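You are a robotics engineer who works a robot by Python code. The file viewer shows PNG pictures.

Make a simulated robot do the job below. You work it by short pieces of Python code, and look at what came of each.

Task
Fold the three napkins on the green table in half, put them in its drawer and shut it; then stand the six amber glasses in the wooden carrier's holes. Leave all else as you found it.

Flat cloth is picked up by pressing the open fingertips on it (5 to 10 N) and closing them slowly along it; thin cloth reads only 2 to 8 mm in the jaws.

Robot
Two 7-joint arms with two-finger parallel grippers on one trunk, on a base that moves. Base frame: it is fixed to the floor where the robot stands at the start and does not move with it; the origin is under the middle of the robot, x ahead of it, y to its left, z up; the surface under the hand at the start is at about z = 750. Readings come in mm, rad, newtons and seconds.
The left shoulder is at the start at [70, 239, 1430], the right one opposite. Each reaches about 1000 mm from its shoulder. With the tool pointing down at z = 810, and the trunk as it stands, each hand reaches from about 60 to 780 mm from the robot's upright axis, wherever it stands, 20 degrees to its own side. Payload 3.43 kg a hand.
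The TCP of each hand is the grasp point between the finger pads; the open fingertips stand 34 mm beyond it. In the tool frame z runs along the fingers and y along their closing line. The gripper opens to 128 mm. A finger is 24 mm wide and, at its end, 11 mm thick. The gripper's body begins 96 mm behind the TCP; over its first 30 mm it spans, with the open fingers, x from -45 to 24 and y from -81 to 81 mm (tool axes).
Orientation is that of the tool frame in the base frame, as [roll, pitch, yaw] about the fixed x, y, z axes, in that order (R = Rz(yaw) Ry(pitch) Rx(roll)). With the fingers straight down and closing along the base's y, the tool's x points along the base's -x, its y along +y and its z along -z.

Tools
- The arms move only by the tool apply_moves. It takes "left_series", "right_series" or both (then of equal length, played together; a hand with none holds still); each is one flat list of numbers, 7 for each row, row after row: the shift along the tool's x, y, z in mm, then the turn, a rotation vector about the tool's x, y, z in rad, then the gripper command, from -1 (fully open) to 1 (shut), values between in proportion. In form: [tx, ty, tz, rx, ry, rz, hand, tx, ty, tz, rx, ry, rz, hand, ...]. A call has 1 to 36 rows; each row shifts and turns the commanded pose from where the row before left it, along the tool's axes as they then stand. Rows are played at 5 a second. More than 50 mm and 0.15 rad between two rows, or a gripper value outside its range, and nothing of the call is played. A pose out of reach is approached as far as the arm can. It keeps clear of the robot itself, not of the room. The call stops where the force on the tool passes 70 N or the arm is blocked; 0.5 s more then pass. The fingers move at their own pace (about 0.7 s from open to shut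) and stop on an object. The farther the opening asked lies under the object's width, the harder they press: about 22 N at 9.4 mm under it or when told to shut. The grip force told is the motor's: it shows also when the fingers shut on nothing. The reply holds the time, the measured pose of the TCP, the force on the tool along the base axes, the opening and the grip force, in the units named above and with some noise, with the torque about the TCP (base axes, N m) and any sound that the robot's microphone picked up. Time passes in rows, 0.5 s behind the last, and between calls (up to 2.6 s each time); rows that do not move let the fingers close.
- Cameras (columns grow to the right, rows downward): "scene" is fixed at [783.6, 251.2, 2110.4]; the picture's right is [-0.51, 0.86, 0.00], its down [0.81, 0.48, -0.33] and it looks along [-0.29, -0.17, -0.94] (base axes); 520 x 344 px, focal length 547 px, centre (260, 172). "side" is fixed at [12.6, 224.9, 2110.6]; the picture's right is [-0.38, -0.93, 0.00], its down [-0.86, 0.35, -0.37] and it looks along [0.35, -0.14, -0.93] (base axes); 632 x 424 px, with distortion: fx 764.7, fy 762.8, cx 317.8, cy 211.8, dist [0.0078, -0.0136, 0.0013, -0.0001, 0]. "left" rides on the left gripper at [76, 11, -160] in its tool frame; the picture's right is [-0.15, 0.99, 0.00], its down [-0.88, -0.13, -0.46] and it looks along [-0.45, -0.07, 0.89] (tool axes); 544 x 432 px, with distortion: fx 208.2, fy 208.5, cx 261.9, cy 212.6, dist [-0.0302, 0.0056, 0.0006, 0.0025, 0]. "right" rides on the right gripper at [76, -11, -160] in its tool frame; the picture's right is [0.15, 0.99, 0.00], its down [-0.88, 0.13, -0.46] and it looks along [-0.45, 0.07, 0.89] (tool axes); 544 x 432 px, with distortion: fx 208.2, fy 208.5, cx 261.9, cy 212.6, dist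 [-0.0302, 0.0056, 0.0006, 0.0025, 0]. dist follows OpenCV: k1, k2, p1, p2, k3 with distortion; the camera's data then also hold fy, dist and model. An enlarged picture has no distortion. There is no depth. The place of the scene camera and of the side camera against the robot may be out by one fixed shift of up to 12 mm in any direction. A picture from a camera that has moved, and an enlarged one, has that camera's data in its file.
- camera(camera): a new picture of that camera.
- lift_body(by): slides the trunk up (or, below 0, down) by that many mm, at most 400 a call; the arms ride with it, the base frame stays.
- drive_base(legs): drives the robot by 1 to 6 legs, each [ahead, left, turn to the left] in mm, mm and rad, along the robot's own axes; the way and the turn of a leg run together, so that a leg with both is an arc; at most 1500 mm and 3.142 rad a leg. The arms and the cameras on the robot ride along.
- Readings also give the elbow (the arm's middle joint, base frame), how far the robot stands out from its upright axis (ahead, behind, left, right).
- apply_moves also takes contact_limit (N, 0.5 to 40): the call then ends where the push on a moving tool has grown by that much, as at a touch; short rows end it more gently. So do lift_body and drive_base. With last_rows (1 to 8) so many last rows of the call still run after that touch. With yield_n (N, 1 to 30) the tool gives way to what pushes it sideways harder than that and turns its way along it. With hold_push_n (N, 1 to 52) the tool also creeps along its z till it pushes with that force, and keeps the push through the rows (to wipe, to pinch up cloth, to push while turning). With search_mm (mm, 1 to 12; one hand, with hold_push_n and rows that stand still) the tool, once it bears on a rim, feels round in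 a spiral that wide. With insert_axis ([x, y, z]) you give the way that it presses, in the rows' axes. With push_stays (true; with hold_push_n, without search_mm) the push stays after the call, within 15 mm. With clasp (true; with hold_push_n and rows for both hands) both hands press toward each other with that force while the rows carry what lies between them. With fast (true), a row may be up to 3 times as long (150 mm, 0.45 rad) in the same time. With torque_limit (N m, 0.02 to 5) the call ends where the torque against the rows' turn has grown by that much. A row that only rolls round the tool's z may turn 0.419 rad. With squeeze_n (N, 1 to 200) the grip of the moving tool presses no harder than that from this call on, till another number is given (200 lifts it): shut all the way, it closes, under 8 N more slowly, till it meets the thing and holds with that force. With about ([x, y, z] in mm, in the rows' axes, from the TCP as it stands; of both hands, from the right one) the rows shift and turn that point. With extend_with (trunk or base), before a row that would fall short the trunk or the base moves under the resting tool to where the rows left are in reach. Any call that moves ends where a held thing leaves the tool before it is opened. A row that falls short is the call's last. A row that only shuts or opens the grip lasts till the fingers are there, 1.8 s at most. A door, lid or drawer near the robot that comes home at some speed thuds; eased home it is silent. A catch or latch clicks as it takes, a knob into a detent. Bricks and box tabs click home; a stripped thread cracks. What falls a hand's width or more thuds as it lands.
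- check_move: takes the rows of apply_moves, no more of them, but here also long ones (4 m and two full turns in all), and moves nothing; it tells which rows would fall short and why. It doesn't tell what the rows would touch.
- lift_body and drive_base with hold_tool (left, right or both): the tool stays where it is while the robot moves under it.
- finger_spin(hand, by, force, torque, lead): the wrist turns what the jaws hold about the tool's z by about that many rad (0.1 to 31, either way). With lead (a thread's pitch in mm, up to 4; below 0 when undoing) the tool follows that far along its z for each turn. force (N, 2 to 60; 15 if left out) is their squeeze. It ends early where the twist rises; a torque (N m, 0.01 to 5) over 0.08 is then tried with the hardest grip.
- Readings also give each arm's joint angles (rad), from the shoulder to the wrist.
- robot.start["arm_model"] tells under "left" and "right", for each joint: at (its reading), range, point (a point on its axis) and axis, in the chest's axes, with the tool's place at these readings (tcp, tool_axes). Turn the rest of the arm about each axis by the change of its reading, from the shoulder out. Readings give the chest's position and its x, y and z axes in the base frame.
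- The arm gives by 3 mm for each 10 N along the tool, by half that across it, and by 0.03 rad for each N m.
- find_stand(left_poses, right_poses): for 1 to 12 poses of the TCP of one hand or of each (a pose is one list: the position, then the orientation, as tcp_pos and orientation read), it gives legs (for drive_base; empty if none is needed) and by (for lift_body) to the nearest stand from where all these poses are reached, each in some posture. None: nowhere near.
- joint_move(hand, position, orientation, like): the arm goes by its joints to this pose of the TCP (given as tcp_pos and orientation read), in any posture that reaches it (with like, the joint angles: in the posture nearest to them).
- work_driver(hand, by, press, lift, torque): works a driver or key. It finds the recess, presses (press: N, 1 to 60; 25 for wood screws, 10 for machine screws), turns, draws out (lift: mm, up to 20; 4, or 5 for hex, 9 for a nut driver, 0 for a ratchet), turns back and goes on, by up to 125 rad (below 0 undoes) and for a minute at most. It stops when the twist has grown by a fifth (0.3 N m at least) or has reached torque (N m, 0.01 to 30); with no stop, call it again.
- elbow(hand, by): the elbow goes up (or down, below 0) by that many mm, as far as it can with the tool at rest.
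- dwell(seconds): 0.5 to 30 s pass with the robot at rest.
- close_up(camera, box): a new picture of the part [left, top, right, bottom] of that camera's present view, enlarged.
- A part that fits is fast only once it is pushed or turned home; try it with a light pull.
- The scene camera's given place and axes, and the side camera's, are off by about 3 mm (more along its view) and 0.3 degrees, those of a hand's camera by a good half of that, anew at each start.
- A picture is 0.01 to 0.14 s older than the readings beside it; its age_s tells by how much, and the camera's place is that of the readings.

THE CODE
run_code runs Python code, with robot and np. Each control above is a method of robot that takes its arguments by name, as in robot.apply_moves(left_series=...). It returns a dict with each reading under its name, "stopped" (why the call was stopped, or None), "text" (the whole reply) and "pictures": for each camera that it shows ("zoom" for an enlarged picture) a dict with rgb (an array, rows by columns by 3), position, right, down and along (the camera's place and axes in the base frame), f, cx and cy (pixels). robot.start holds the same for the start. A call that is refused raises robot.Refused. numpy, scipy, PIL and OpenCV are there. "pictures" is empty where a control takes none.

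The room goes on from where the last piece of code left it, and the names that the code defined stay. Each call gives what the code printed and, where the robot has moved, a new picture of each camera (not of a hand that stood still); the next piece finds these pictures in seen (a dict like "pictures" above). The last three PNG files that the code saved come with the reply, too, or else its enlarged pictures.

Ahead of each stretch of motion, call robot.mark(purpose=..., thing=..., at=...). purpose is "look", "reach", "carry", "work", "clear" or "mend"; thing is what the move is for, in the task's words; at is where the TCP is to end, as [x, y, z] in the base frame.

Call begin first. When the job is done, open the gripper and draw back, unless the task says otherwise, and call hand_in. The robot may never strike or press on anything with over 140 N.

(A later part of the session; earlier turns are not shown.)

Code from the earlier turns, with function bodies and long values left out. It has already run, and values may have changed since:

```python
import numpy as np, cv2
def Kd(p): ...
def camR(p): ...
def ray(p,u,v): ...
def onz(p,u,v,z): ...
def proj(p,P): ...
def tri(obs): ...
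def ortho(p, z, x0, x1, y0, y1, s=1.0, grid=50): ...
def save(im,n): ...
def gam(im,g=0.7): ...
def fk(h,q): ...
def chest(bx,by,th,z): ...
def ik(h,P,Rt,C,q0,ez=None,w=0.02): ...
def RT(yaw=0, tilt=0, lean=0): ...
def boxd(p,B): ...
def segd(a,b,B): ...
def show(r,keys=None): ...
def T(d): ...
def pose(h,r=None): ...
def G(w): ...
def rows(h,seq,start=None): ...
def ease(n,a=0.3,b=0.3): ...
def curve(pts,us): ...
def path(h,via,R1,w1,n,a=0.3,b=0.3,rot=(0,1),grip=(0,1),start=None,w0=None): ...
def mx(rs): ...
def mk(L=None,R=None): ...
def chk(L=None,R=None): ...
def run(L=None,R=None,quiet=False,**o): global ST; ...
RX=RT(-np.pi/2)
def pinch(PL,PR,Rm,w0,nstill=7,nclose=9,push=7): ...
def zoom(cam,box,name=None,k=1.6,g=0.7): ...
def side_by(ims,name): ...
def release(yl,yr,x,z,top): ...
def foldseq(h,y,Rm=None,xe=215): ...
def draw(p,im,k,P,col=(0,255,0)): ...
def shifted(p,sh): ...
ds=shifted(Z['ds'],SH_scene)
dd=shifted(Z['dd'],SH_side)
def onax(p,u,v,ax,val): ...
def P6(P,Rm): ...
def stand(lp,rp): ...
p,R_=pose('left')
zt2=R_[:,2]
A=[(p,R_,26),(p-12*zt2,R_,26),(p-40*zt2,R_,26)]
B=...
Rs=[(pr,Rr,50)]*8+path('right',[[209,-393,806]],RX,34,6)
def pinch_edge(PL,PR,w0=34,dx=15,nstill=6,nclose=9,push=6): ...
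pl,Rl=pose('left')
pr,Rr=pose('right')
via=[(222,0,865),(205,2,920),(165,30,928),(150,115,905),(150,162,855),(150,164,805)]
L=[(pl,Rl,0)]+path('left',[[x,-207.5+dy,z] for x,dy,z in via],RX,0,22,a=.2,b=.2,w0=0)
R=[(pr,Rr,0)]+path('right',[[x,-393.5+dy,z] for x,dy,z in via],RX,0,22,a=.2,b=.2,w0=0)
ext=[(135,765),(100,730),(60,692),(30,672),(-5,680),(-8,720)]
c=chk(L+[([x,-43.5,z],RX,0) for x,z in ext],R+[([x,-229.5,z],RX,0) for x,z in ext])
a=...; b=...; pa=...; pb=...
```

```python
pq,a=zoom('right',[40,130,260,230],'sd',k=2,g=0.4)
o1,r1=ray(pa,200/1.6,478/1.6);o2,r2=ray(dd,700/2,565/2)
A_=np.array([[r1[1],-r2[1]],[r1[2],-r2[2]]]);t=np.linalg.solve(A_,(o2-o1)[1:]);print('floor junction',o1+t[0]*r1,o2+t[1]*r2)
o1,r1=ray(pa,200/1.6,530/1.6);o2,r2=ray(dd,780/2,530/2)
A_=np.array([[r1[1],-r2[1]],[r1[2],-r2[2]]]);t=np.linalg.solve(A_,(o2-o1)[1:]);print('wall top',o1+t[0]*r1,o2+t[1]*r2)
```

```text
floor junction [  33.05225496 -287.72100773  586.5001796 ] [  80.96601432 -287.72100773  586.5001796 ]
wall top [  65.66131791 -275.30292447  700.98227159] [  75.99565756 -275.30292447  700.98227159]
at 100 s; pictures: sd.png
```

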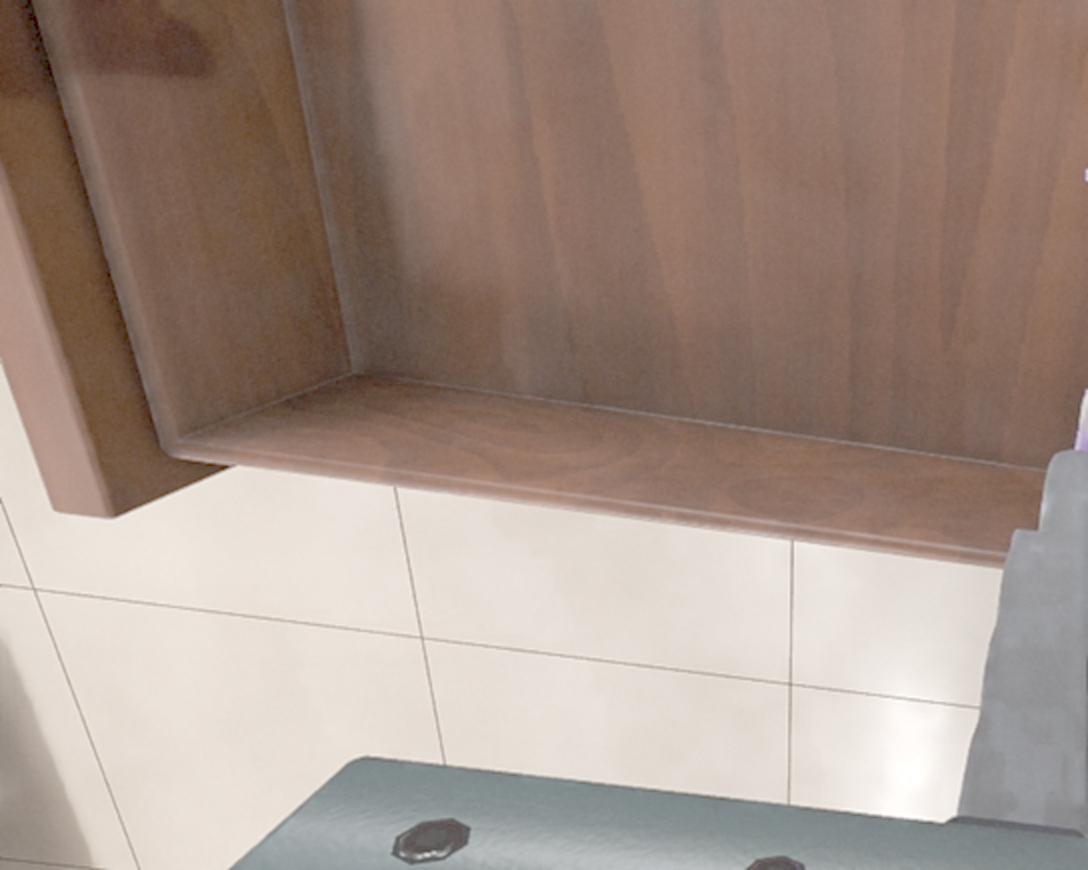

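```python
ds2=shifted(ds,np.array([-18,0,0]))
print('floor corner',tri([(pq,353/2,372/2),(ds2,320/2.4,120/2.4)]))
print('top corner',tri([(pq,181/2,440/2),(ds2,322/2.4,47/2.4)]))
print('front top outer',tri([(pq,53/2,512/2),(ds2,310/2.4,-5/2.4)]))
for zt_ in (695,700,705):
    a=onax(pq,181/2,440/2,2,zt_);print(zt_,a,onax(pq,353/2,372/2,0,a[0]))
```

```text
floor corner (array([-101.13772754, -277.31649722,  624.92401453]), [0.343311951849674, 0.34331195184977265])
top corner (array([-105.99951776, -279.51863977,  691.81458808]), [0.7792271501547745, 0.7792271501548341])
front top outer (array([-111.69626725, -289.51386568,  727.11933187]), [0.41646986313384216, 0.41646986313381945])
695 [-103.  -278.8  695. ] [-103.  -277.9  622.2]
700 [ -98.5 -276.5  700. ] [ -98.5 -275.6  628.5]
705 [ -94.  -274.1  705. ] [ -94.  -273.3  634.9]
at 100 s; pictures: none, as the robot has not moved
```

```python
robot.mark(purpose='carry',thing='purple napkin',at=[24,-45,668])
dprof=[(138,776),(104,737),(62,695),(24,668)]
L=path('left',[[x,-45,z] for x,z in dprof],RX,0,13,a=.2,b=.25)
R=path('right',[[x,-231,z] for x,z in dprof],RX,0,13,a=.2,b=.25)
r=run(L,R)
pa,a=zoom('right',[170,0,470,260],g=.55);pb,b=zoom('left',[215,110,405,280],g=.55);side_by([a,b],'pin')
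```

```text
stopped: None
left tcp [24.0, -45.8, 667.4] ori [3.135, 0.0, 1.576] F [0.0, 0.2, 0.9] open 1.9 grip 22.2 elb [206.0, 210.0, 1025.0] q [0.817, 0.517, -1.948, 2.0, 0.606, -1.292, 0.698]
right tcp [24.2, -231.8, 667.6] ori [3.14, -0.002, 1.574] F [0.7, 0.2, 1.0] open 1.9 grip 22.8 elb [-152.0, -500.0, 1015.0] q [0.819, 0.386, -1.759, 1.765, -2.381, 1.307, -0.503]
base [-300.9, -1.0, -0.494] chest [-294.2, -2.5, 1298.7] t 103.2
["left joints allow a turn about the tool's z of: [4.189, -3.84]", "right joints allow a turn about the tool's z of: [4.189, -2.967]"]
at 103 s; pictures: scene, right, left, side, pin.png
```

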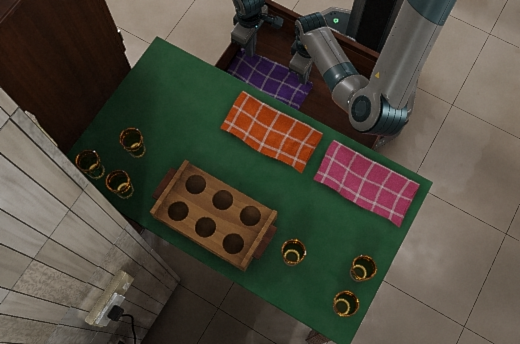

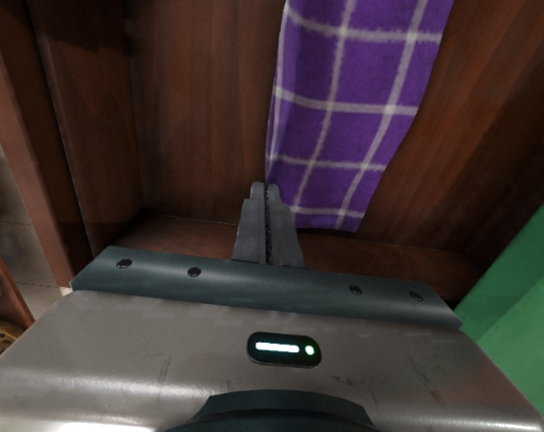

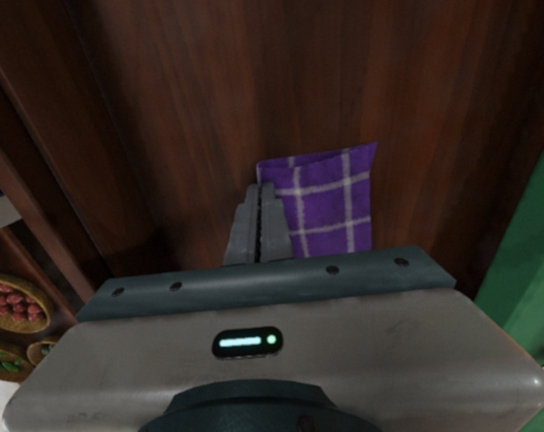

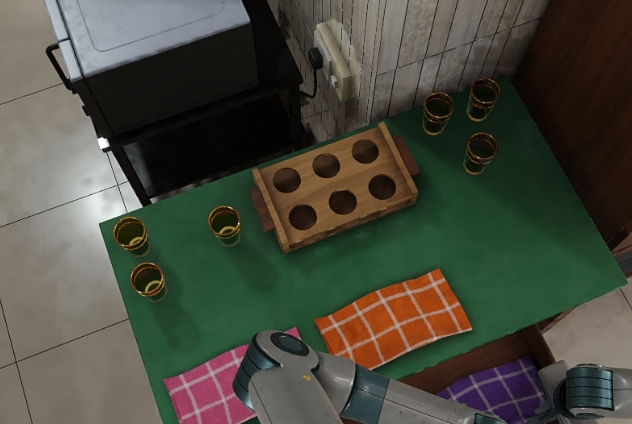

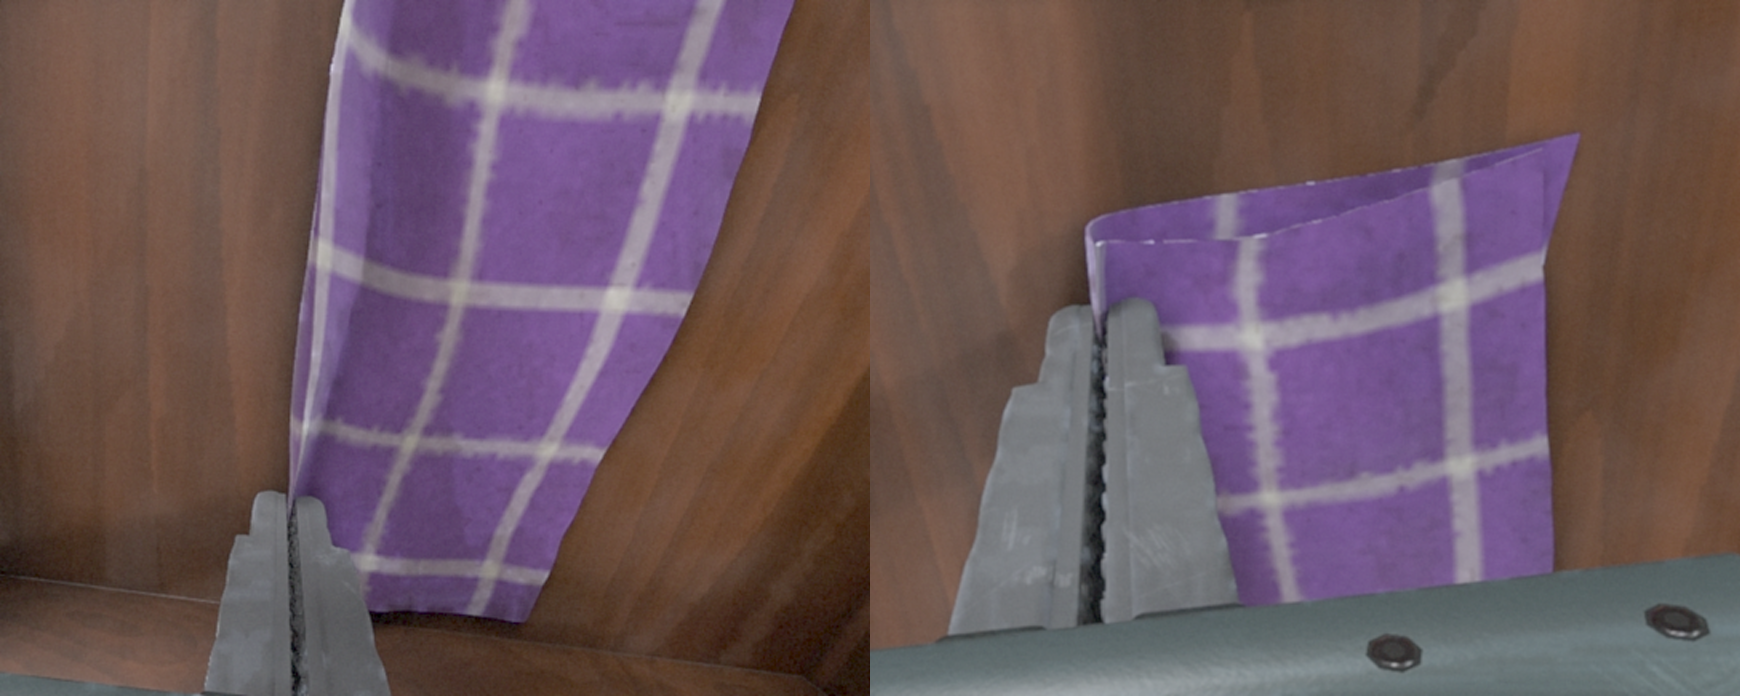

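```python
def release2(h,y,x,z,top,xt):
    pr=[(x-10,z,22),(x-20,z+1,40),(x-27,z+3,40),(x-33,z+8,40),(x-35,z+25,40)]
    A=[(np.array([a,y,b],float),RX,w) for a,b,w in pr]
    return A
robot.mark(purpose='clear',thing='purple napkin',at=[40,-70,805])
L=release2('left',-45.5,24,667.5,0,0);R=release2('right',-231.5,24,667.5,0,0)
L+=path('left',[[0,-50,750],[45,-70,810]],RX,34,5,a=0,start=(L[-1][0],RX),w0=40)
R+=path('right',[[-5,-233,750],[20,-256,810]],RX,34,5,a=0,start=(R[-1][0],RX),w0=40)
r=run(L,R,quiet=True);print(r['stopped'])
robot.mark(purpose='reach',thing='orange napkin',at=[211,74,800])
ST=robot.drive_base(legs=[[0,0,0.5]]);show(ST)
_,a=zoom('side',[380,300,600,424],k=1.4,g=.55);_,b=zoom('scene',[200,10,350,130],k=1.5,g=.55);side_by([a,b],'sd')
```

```text
None
stopped: None
left tcp [37.0, 103.2, 809.7] ori [-3.14, -0.002, 2.07] F [0.4, 0.2, 0.1] open 33.8 grip 0.0 elb [92.0, 434.0, 1092.0] q [1.023, 0.536, -1.826, 2.276, 0.862, -1.501, 0.747]
right tcp [104.0, -72.4, 809.6] ori [-3.138, 0.002, 2.075] F [0.0, 0.4, -0.2] open 33.8 grip 0.0 elb [103.0, -408.0, 1080.0] q [0.986, 0.485, -1.656, 2.096, -2.199, 1.536, -0.419]
base [-298.4, -3.2, 0.01] chest [-293.3, -1.4, 1299.0] t 108.3
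at 108 s; pictures: scene, right, left, side, sd.png
```

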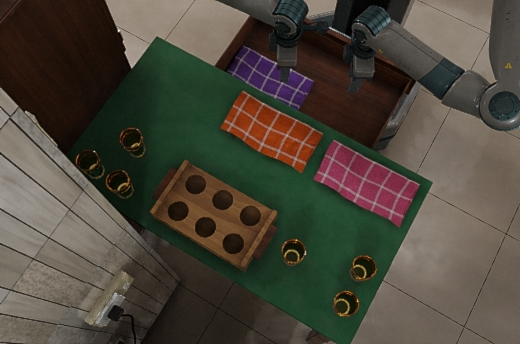

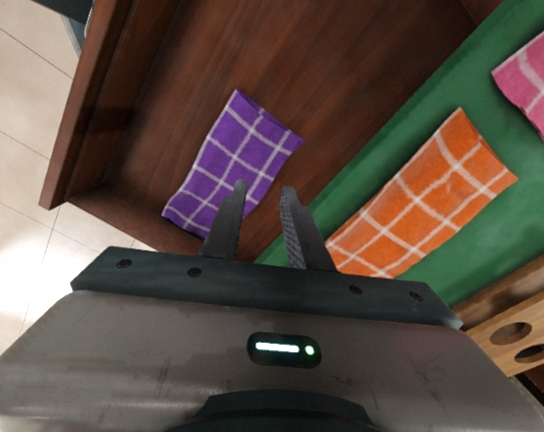

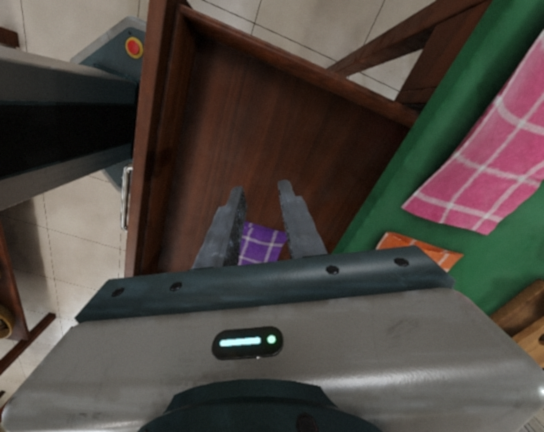

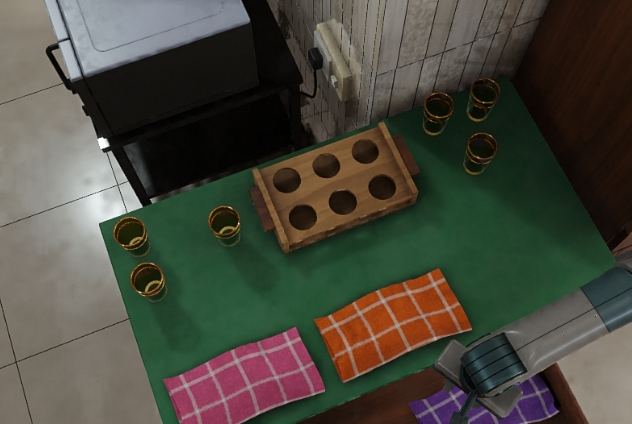

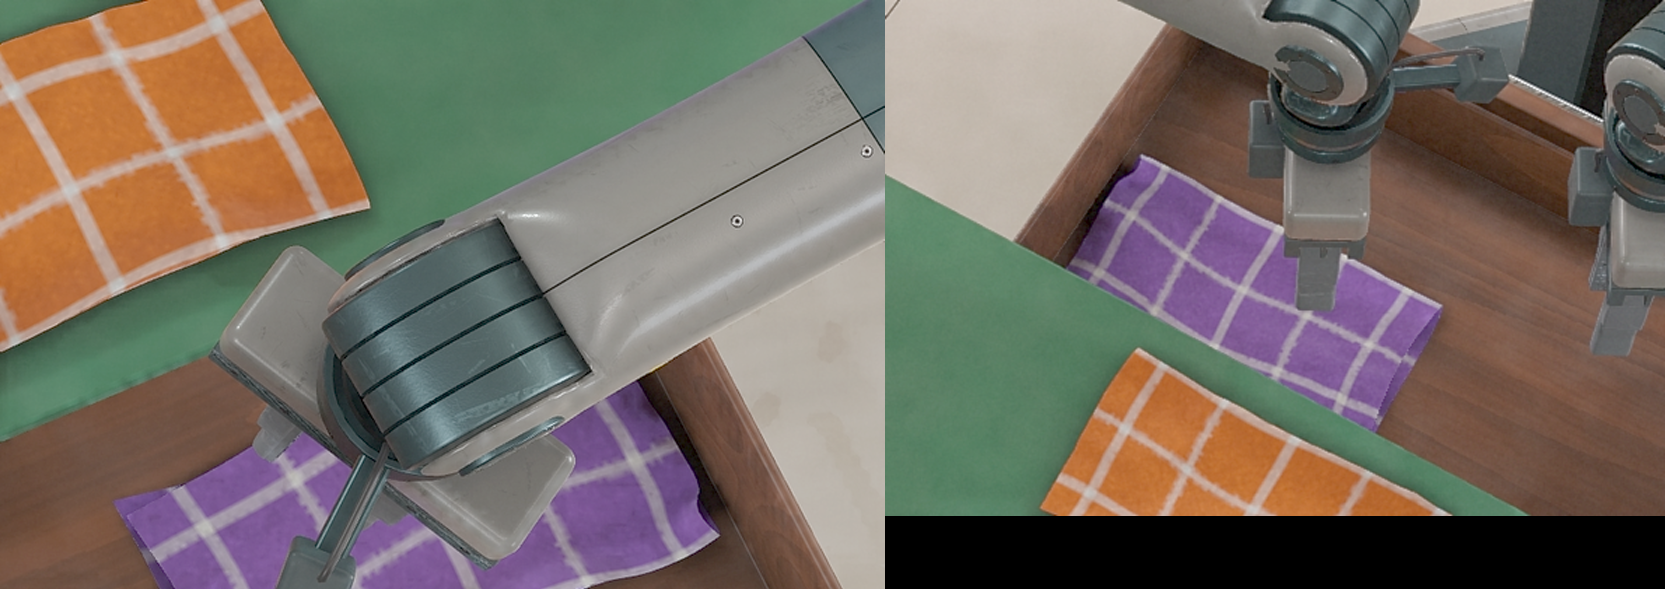

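```python
L=path('left',[[170,75,815],[211,70,805]],RX,34,8,rot=(0,.85))
R=path('right',[[180,-108,815],[211,-116,805]],RX,34,8,rot=(0,.85))
c=chk(L,R)
if 'every row' in c['text']:
    r=run(L,R)
    P7=dict(seen)
    a=gam(ortho(P7['left'],762,150,350,20,200,4.0,25));b=gam(ortho(P7['right'],762,150,350,-190,-10,4.0,25))
    save(np.hstack([a,b]),'o_hands.png')
```

```text
{'left_series': (np.float64(31.6), np.float64(0.084), 8), 'right_series': (np.float64(20.9), np.float64(0.085), 8)}
every row is in reach
stopped: None
left tcp [211.2, 70.0, 804.9] ori [-3.141, 0.003, 1.571] F [0.0, 0.4, 0.3] open 33.8 grip 0.1 elb [145.0, 385.9, 1151.0] q [1.213, 0.414, -1.812, 1.791, 1.148, -1.283, -0.099]
right tcp [211.1, -115.8, 805.2] ori [3.14, 0.0, 1.573] F [-0.4, -0.1, -0.3] open 33.8 grip 0.1 elb [97.0, -432.0, 1091.0] q [0.988, 0.546, -1.503, 1.85, -2.121, 1.48, -0.251]
base [-298.4, -3.2, 0.01] chest [-292.5, -1.3, 1299.4] t 110.5
["left joints allow a turn about the tool's z of: [2.967, -3.665]", "right joints allow a turn about the tool's z of: [3.84, -2.967]"]
at 111 s; pictures: scene, right, left, side, o_hands.png
```

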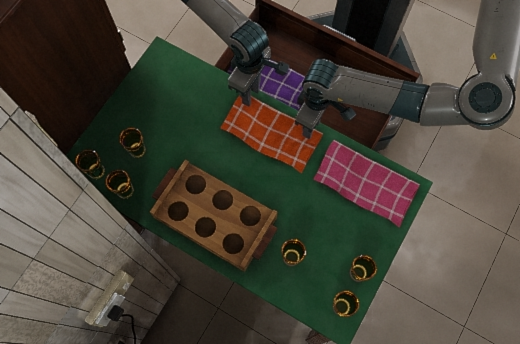

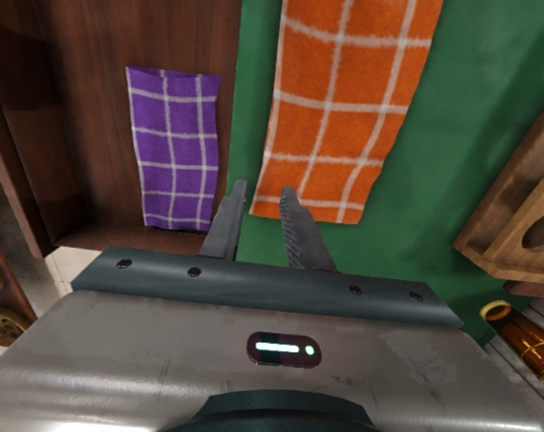

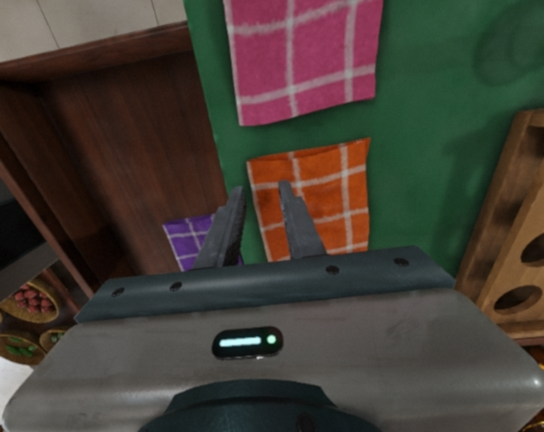

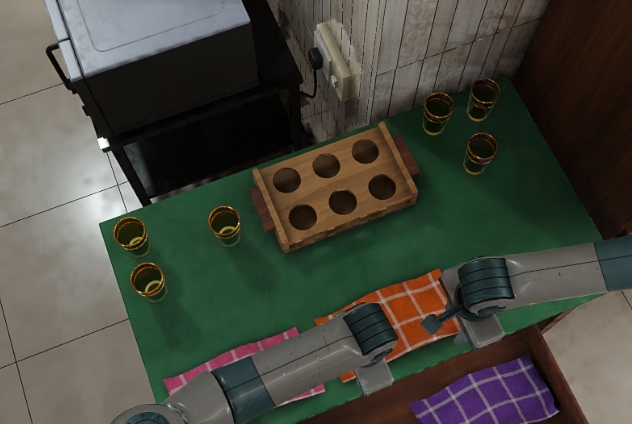

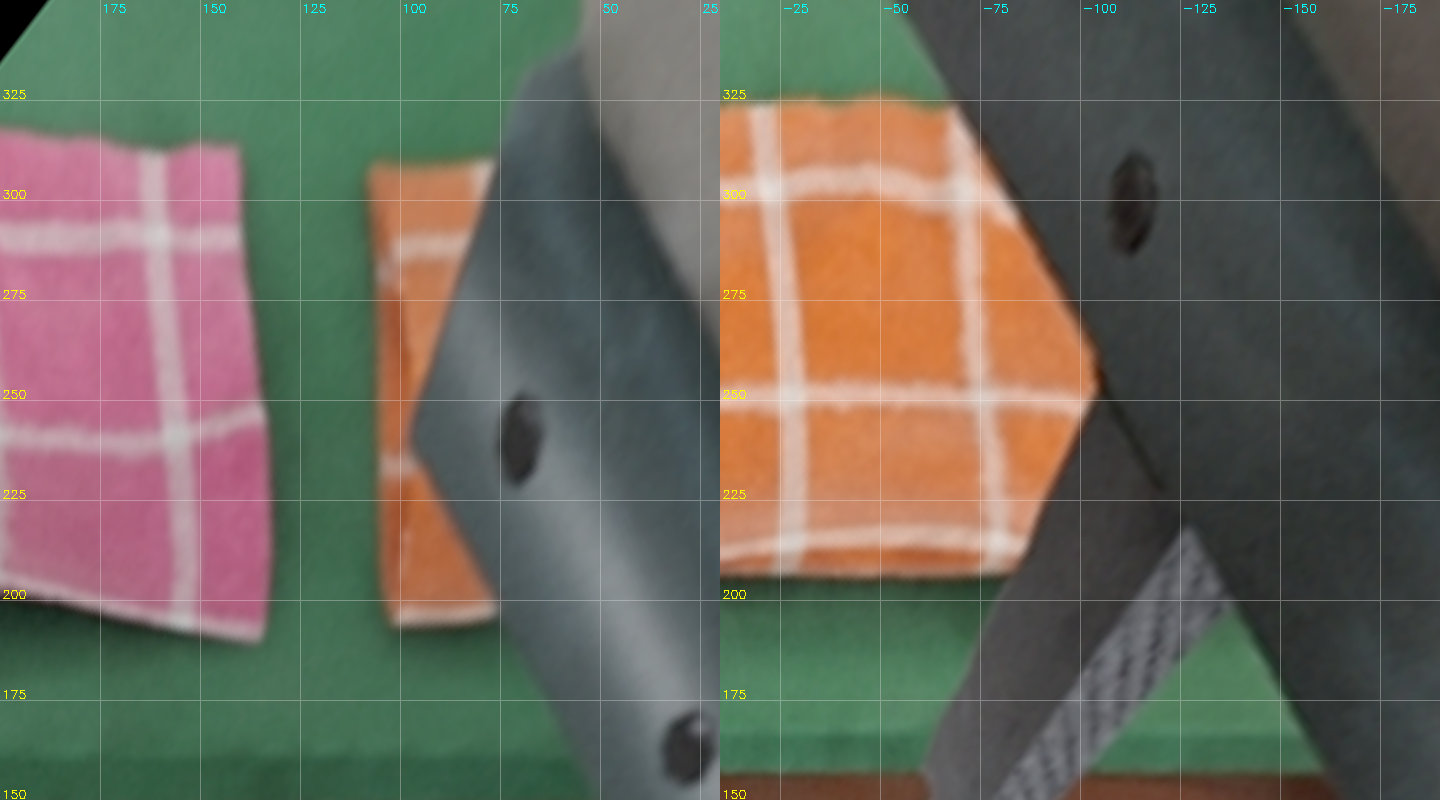

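```python
print(onz(seen['left'],251,185,762),onz(seen['right'],255,195,762))
robot.mark(purpose='reach',thing='orange napkin',at=[225,70,787])
r=pinch_edge([211,70,796],[210.5,-116,796],nstill=5)
pa,a=zoom('right',[190,80,400,250]);pb,b=zoom('left',[200,120,390,270]);side_by([a,b],'pin')
```

```text
[201.38200815  75.01821924 762.        ] [ 205.83282357 -123.69531764  762.        ]
stopped: None
left tcp [224.3, 69.4, 785.9] ori [-3.136, -0.003, 1.569] F [-3.3, 0.3, 5.6] open 1.9 grip 21.9 elb [145.0, 376.0, 1141.0] q [1.19, 0.391, -1.812, 1.703, 1.154, -1.258, -0.157]
right tcp [224.1, -115.1, 785.8] ori [-3.135, 0.0, 1.569] F [-4.3, 0.7, 7.1] open 3.0 grip 4.0 elb [98.0, -423.0, 1084.0] q [0.976, 0.524, -1.506, 1.761, -2.117, 1.442, -0.302]
base [-298.5, -3.2, 0.01] chest [-294.7, -1.3, 1299.5] t 114.2
["left joints allow a turn about the tool's z of: [2.967, -4.014]", "right joints allow a turn about the tool's z of: [4.014, -2.967]"]
at 114 s; pictures: scene, right, left, side, pin.png
```

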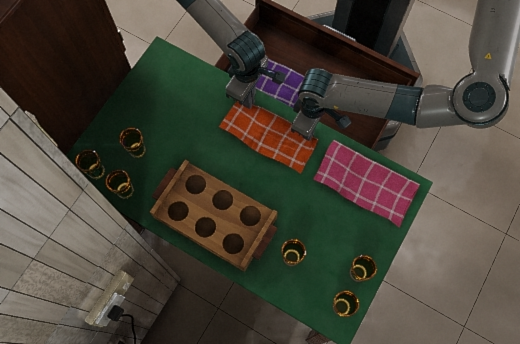

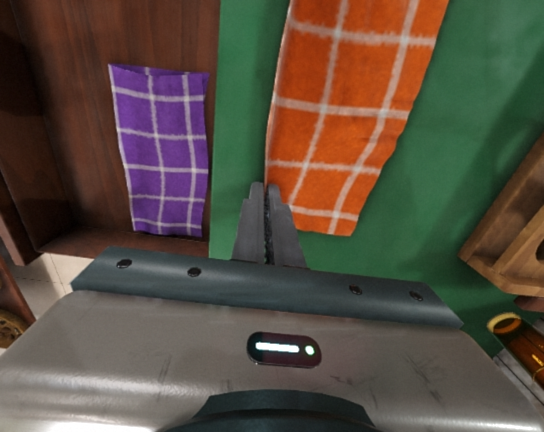

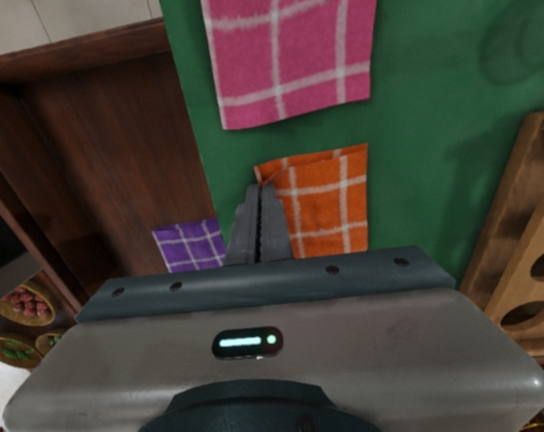

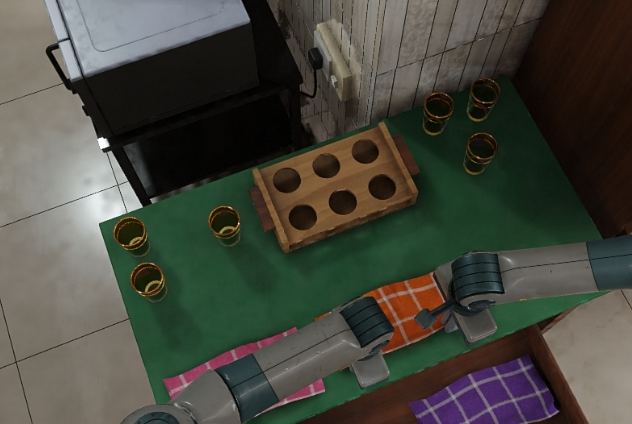

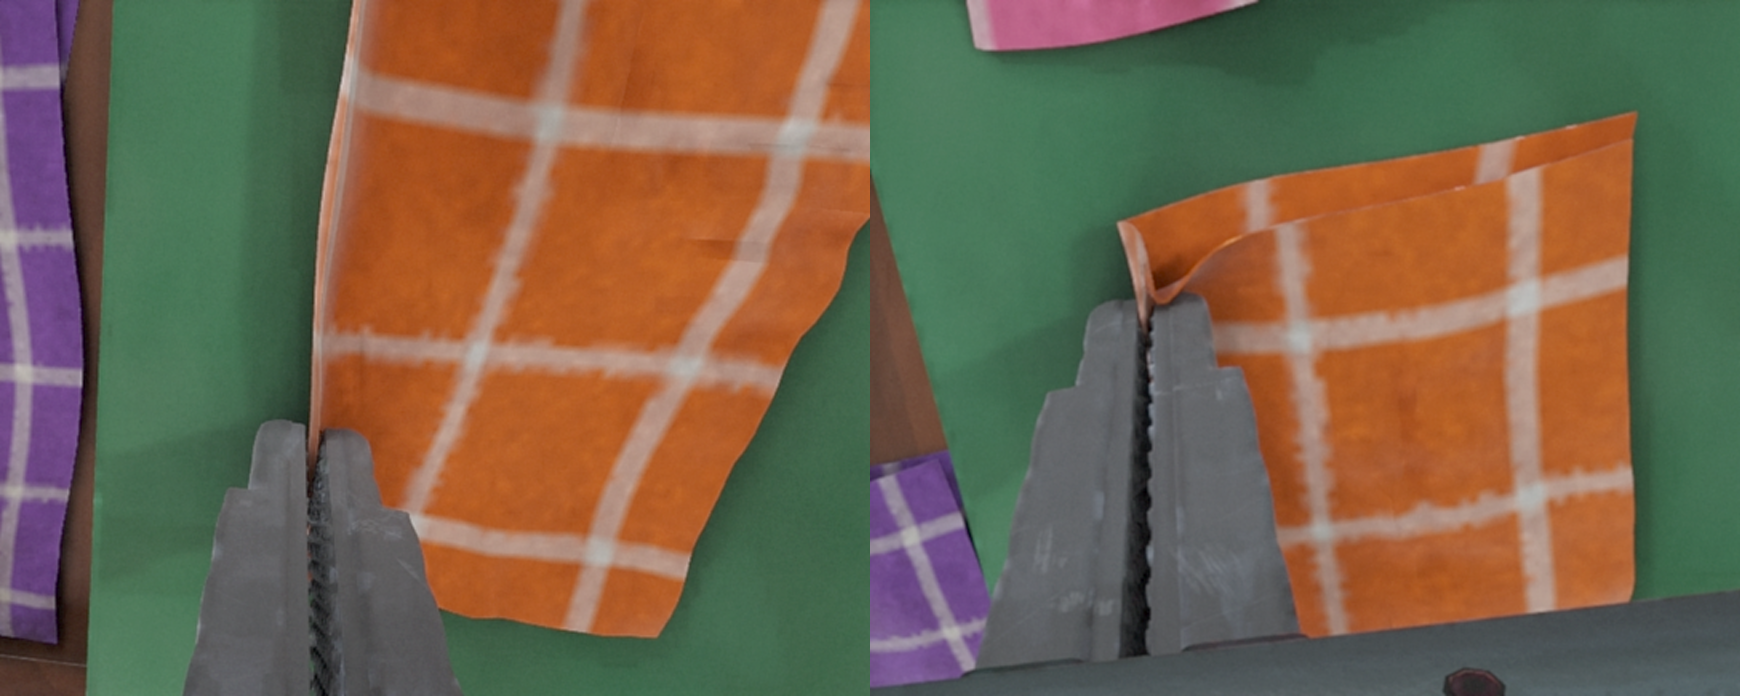

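```python
robot.mark(purpose='carry',thing='orange napkin',at=[150,188,805])
pl,Rl=pose('left');pr,Rr=pose('right')
via=[(223,0,865),(205,2,920),(165,18,928),(150,85,905),(150,117,855),(150,118,805)]
L=[(pl,Rl,0)]+path('left',[[x,69.7+dy,z] for x,dy,z in via],RX,0,20,a=.2,b=.2,w0=0)
R=[(pr,Rr,0)]+path('right',[[x,-115.5+dy,z] for x,dy,z in via],RX,0,20,a=.2,b=.2,w0=0)
ext=[(135,765),(100,730),(60,692),(24,668),(-10,680),(-8,720)]
c=chk(L+[([x,188,z],RX,0) for x,z in ext],R+[([x,2.5,z],RX,0) for x,z in ext])
if 'every row' in c['text']:
    r=run(L,R)
    pa,a=zoom('right',[170,0,400,260]);pb,b=zoom('left',[180,70,360,240]);side_by([a,b],'pin')
```

```text
{'left_series': (np.float64(55.2), np.float64(0.0), 27), 'right_series': (np.float64(55.2), np.float64(0.0), 27)}
every row is in reach
stopped: None
left tcp [151.6, 188.5, 802.1] ori [3.136, 0.002, 1.571] F [-0.5, -0.6, 0.1] open 1.9 grip 22.3 elb [83.0, 498.0, 1160.0] q [1.18, 0.712, -1.852, 2.051, 1.026, -1.257, -0.11]
right tcp [151.5, 2.9, 801.8] ori [3.138, 0.0, 1.569] F [-0.1, 1.3, 0.0] open 1.9 grip 21.7 elb [118.0, -334.0, 1060.0] q [0.962, 0.305, -1.567, 1.862, -2.187, 1.566, -0.003]
base [-298.4, -3.2, 0.01] chest [-292.9, 0.1, 1299.0] t 118.8
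["left joints allow a turn about the tool's z of: [3.142, -3.84]", "right joints allow a turn about the tool's z of: [3.491, -3.491]"]
at 119 s; pictures: scene, right, left, side, pin.png
```

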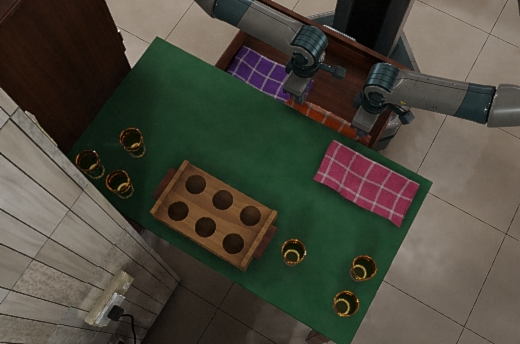

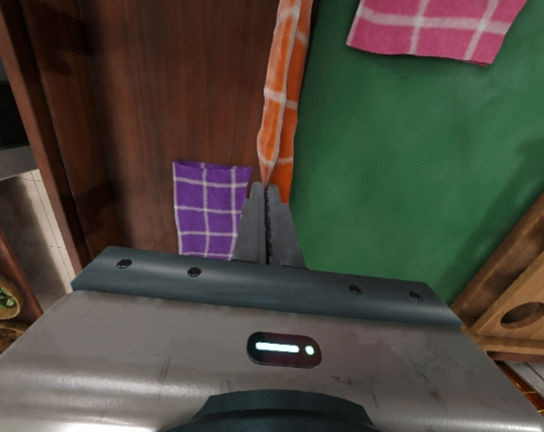

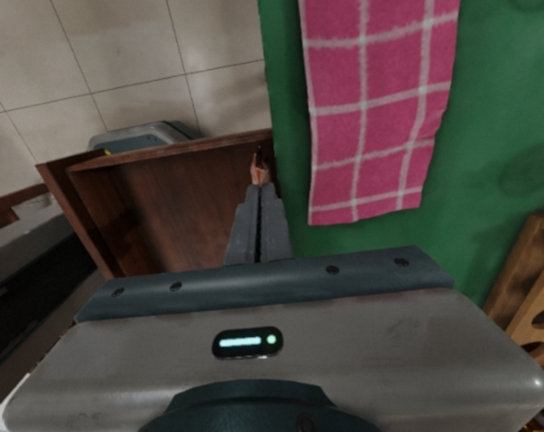

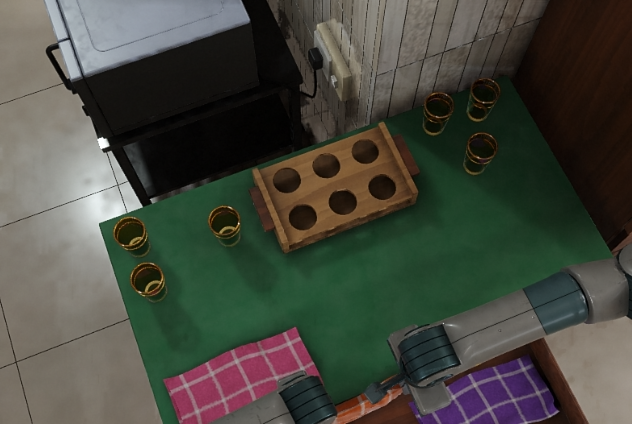

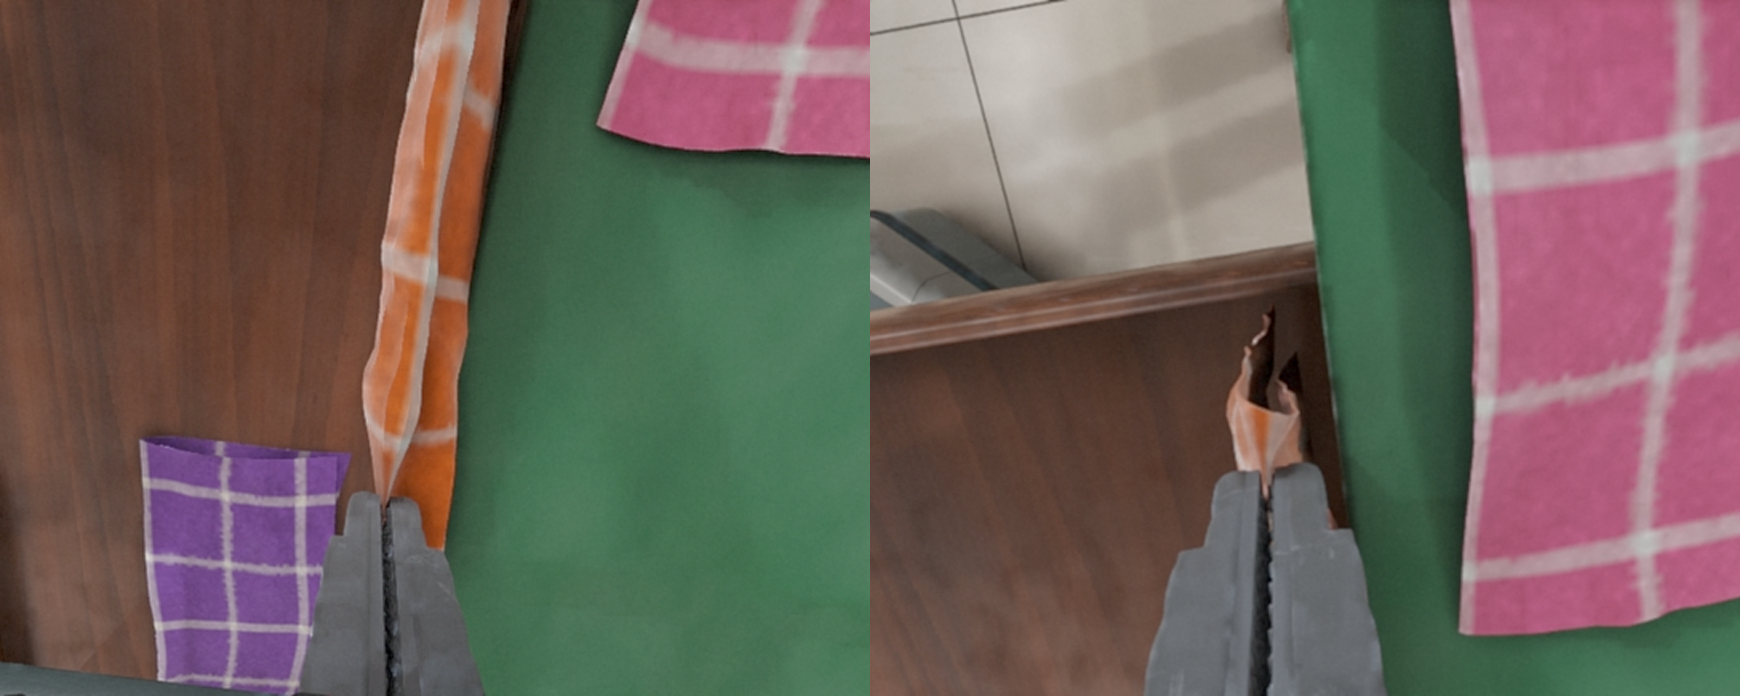

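```python
_,a=zoom('side',[320,360,420,424],k=1.4,g=.55);_,b=zoom('scene',[270,80,385,155],k=1.6,g=.55);side_by([a,b],'sd')
pa,a=zoom('right',[215,90,345,230],'pin',k=1.8,g=.55)
```

```text
at 120 s; pictures: sd.png, pin.png
```

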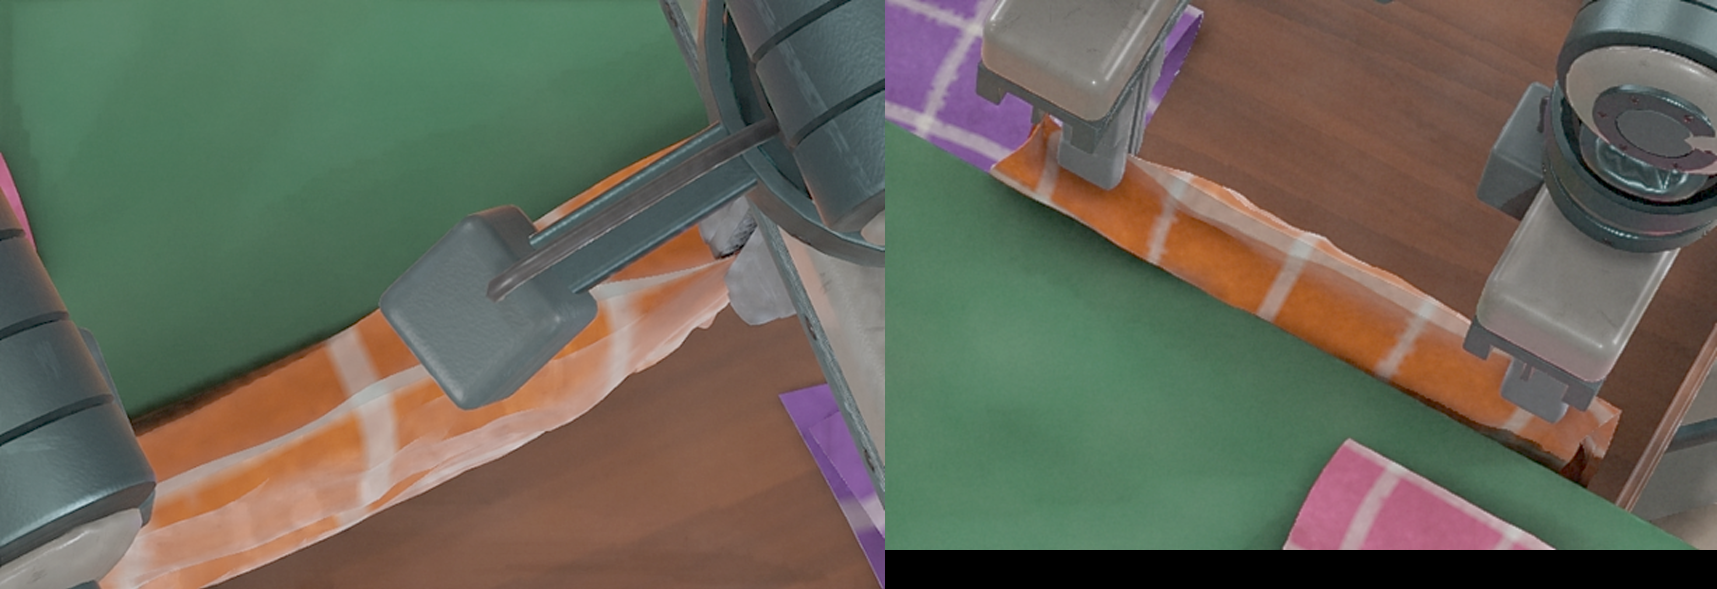

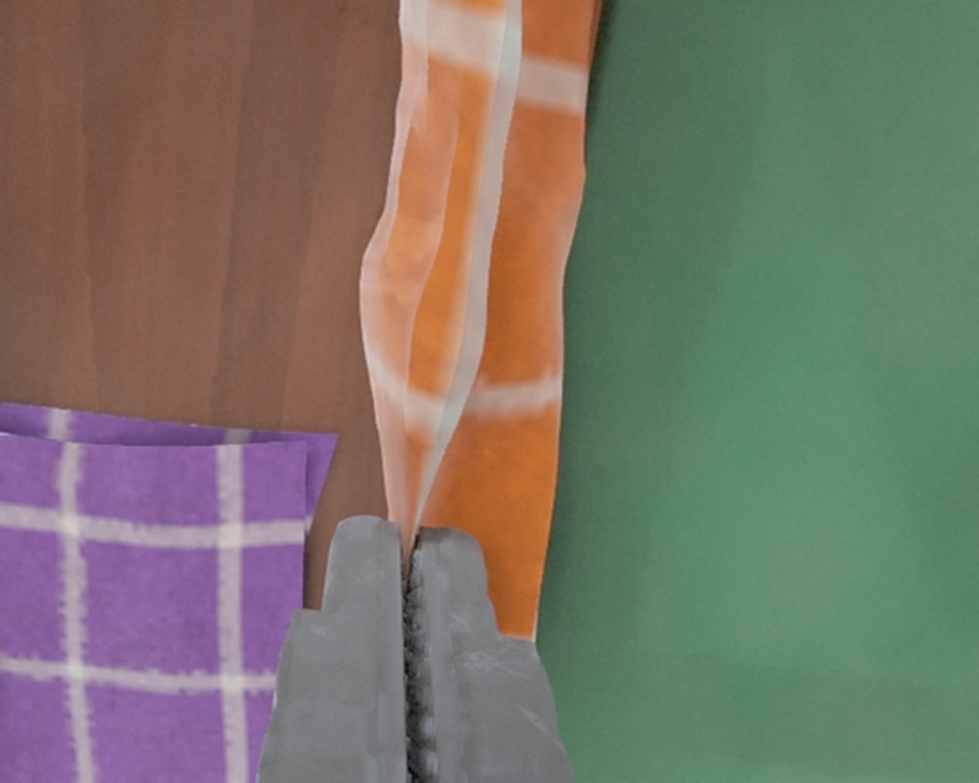

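```python
robot.mark(purpose='carry',thing='orange napkin',at=[16,188,668])
dprof2=[(133,797),(120,772),(90,735),(51,694),(16,668)]
L=path('left',[[x,188,z] for x,z in dprof2],RX,0,16,a=.35,b=.25)
R=path('right',[[x,2.5,z] for x,z in dprof2],RX,0,16,a=.35,b=.25)
r=run(L,R)
pa,a=zoom('right',[170,0,470,260],g=.55);pb,b=zoom('left',[215,110,405,280],g=.55);side_by([a,b],'pin')
```

```text
stopped: None
left tcp [15.7, 188.0, 667.1] ori [3.135, 0.003, 1.571] F [1.2, -0.6, 1.2] open 1.9 grip 21.6 elb [21.0, 490.0, 1057.0] q [0.845, 0.686, -1.969, 2.03, 0.595, -1.18, 0.098]
right tcp [16.9, 1.9, 668.3] ori [3.136, 0.0, 1.569] F [0.6, 2.4, 1.8] open 2.3 grip 22.0 elb [39.0, -329.0, 973.0] q [0.695, 0.29, -1.754, 1.843, -2.515, 1.449, 0.14]
base [-298.4, -3.2, 0.01] chest [-294.2, 0.1, 1298.8] t 123.5
["left joints allow a turn about the tool's z of: [3.491, -4.538]", "right joints allow a turn about the tool's z of: [3.316, -3.84]"]
at 124 s; pictures: scene, right, left, side, pin.png
```

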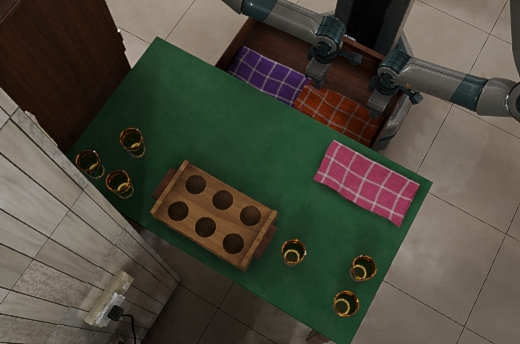

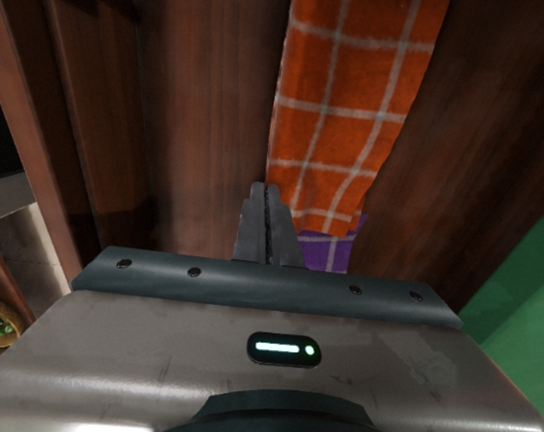

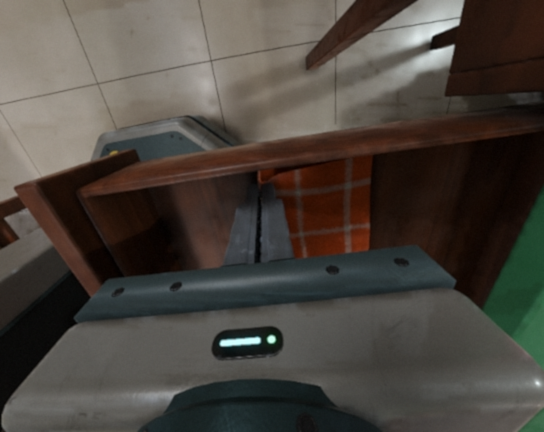

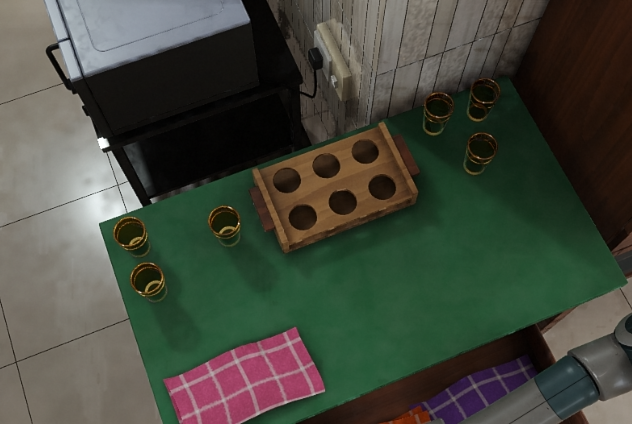

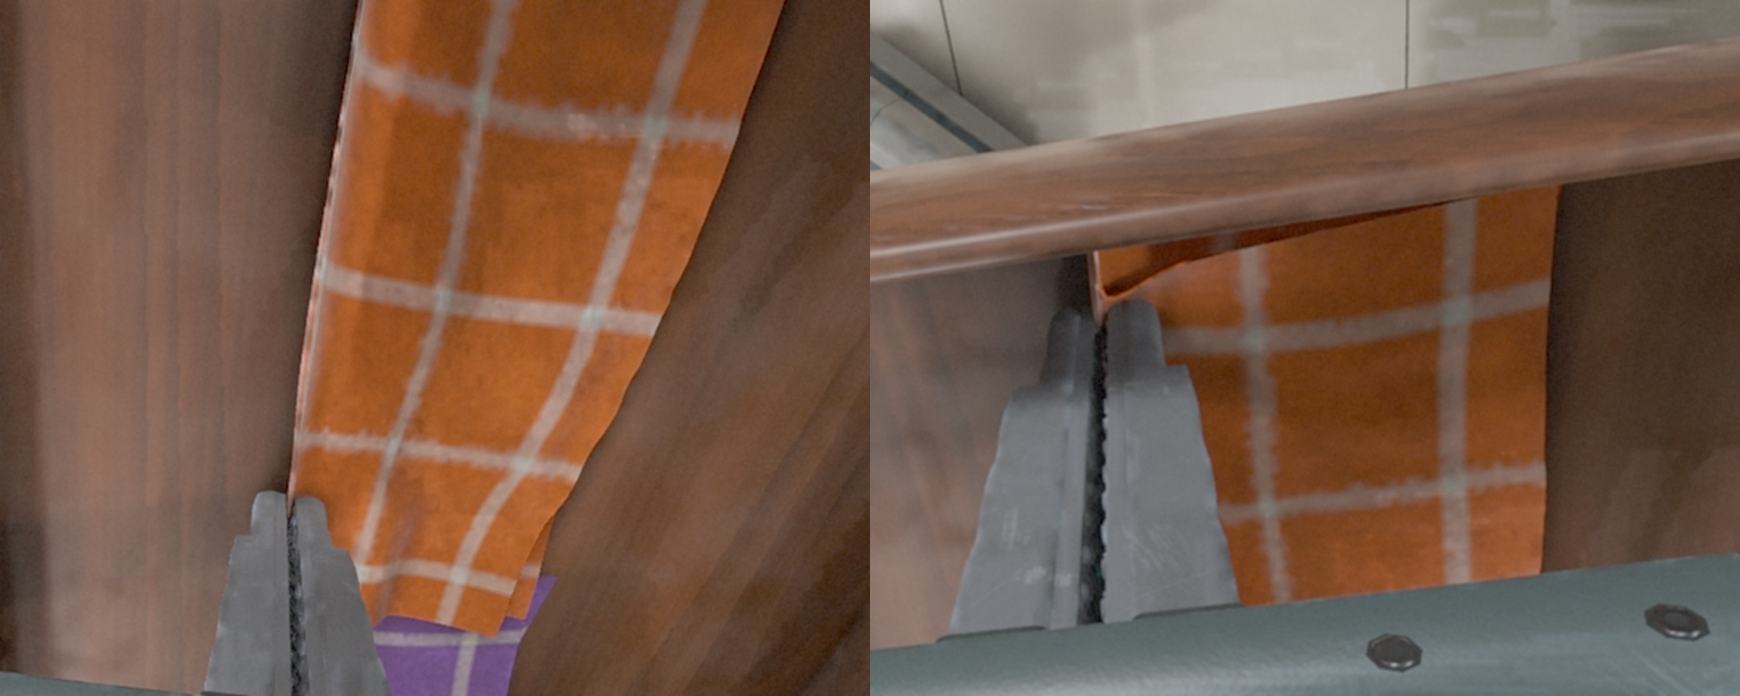

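```python
robot.mark(purpose='clear',thing='orange napkin',at=[-19,188,693])
L=release2('left',188,16,668,0,0);R=release2('right',2,16,668,0,0)
r=run(L,R,quiet=True);print(r['stopped'])
robot.mark(purpose='reach',thing='pink napkin',at=[210,356.5,805])
via=[(-14,2,752),(55,70,805),(165,158,818),(210,168.5,805)]
L=path('left',[[x,188+dy,z] for x,dy,z in via],RX,34,12,a=.15)
R=path('right',[[x,2+dy,z] for x,dy,z in via],RX,34,12,a=.15)
c=chk(L,R)
if 'every row' in c['text']:
    r=run(L,R)
    pa,a=zoom('right',[190,80,400,250]);pb,b=zoom('left',[200,120,390,270]);side_by([a,b],'pin')
    _=zoom('scene',[215,25,405,160],'sd',k=2,g=.55)
```

```text
None
{'left_series': (np.float64(39.1), np.float64(0.001), 12), 'right_series': (np.float64(39.1), np.float64(0.001), 12)}
every row is in reach
stopped: None
left tcp [209.4, 355.5, 806.7] ori [3.138, -0.003, 1.569] F [-0.1, 0.5, 0.2] open 33.8 grip 0.0 elb [15.0, 580.0, 1210.0] q [1.257, 0.981, -1.871, 1.857, 1.201, -1.098, -0.585]
right tcp [209.7, 170.1, 805.9] ori [-3.142, 0.0, 1.569] F [-0.5, -0.1, 0.2] open 34.2 grip 0.1 elb [128.0, -160.0, 1070.0] q [0.99, -0.103, -1.501, 1.323, -2.166, 1.545, -0.148]
base [-298.4, -3.2, 0.01] chest [-292.9, 1.8, 1299.9] t 128.7
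["left joints allow a turn about the tool's z of: [2.443, -3.665]", "right joints allow a turn about the tool's z of: [2.793, -2.967]"]
at 129 s; pictures: scene, right, left, side, pin.png, sd.png
```

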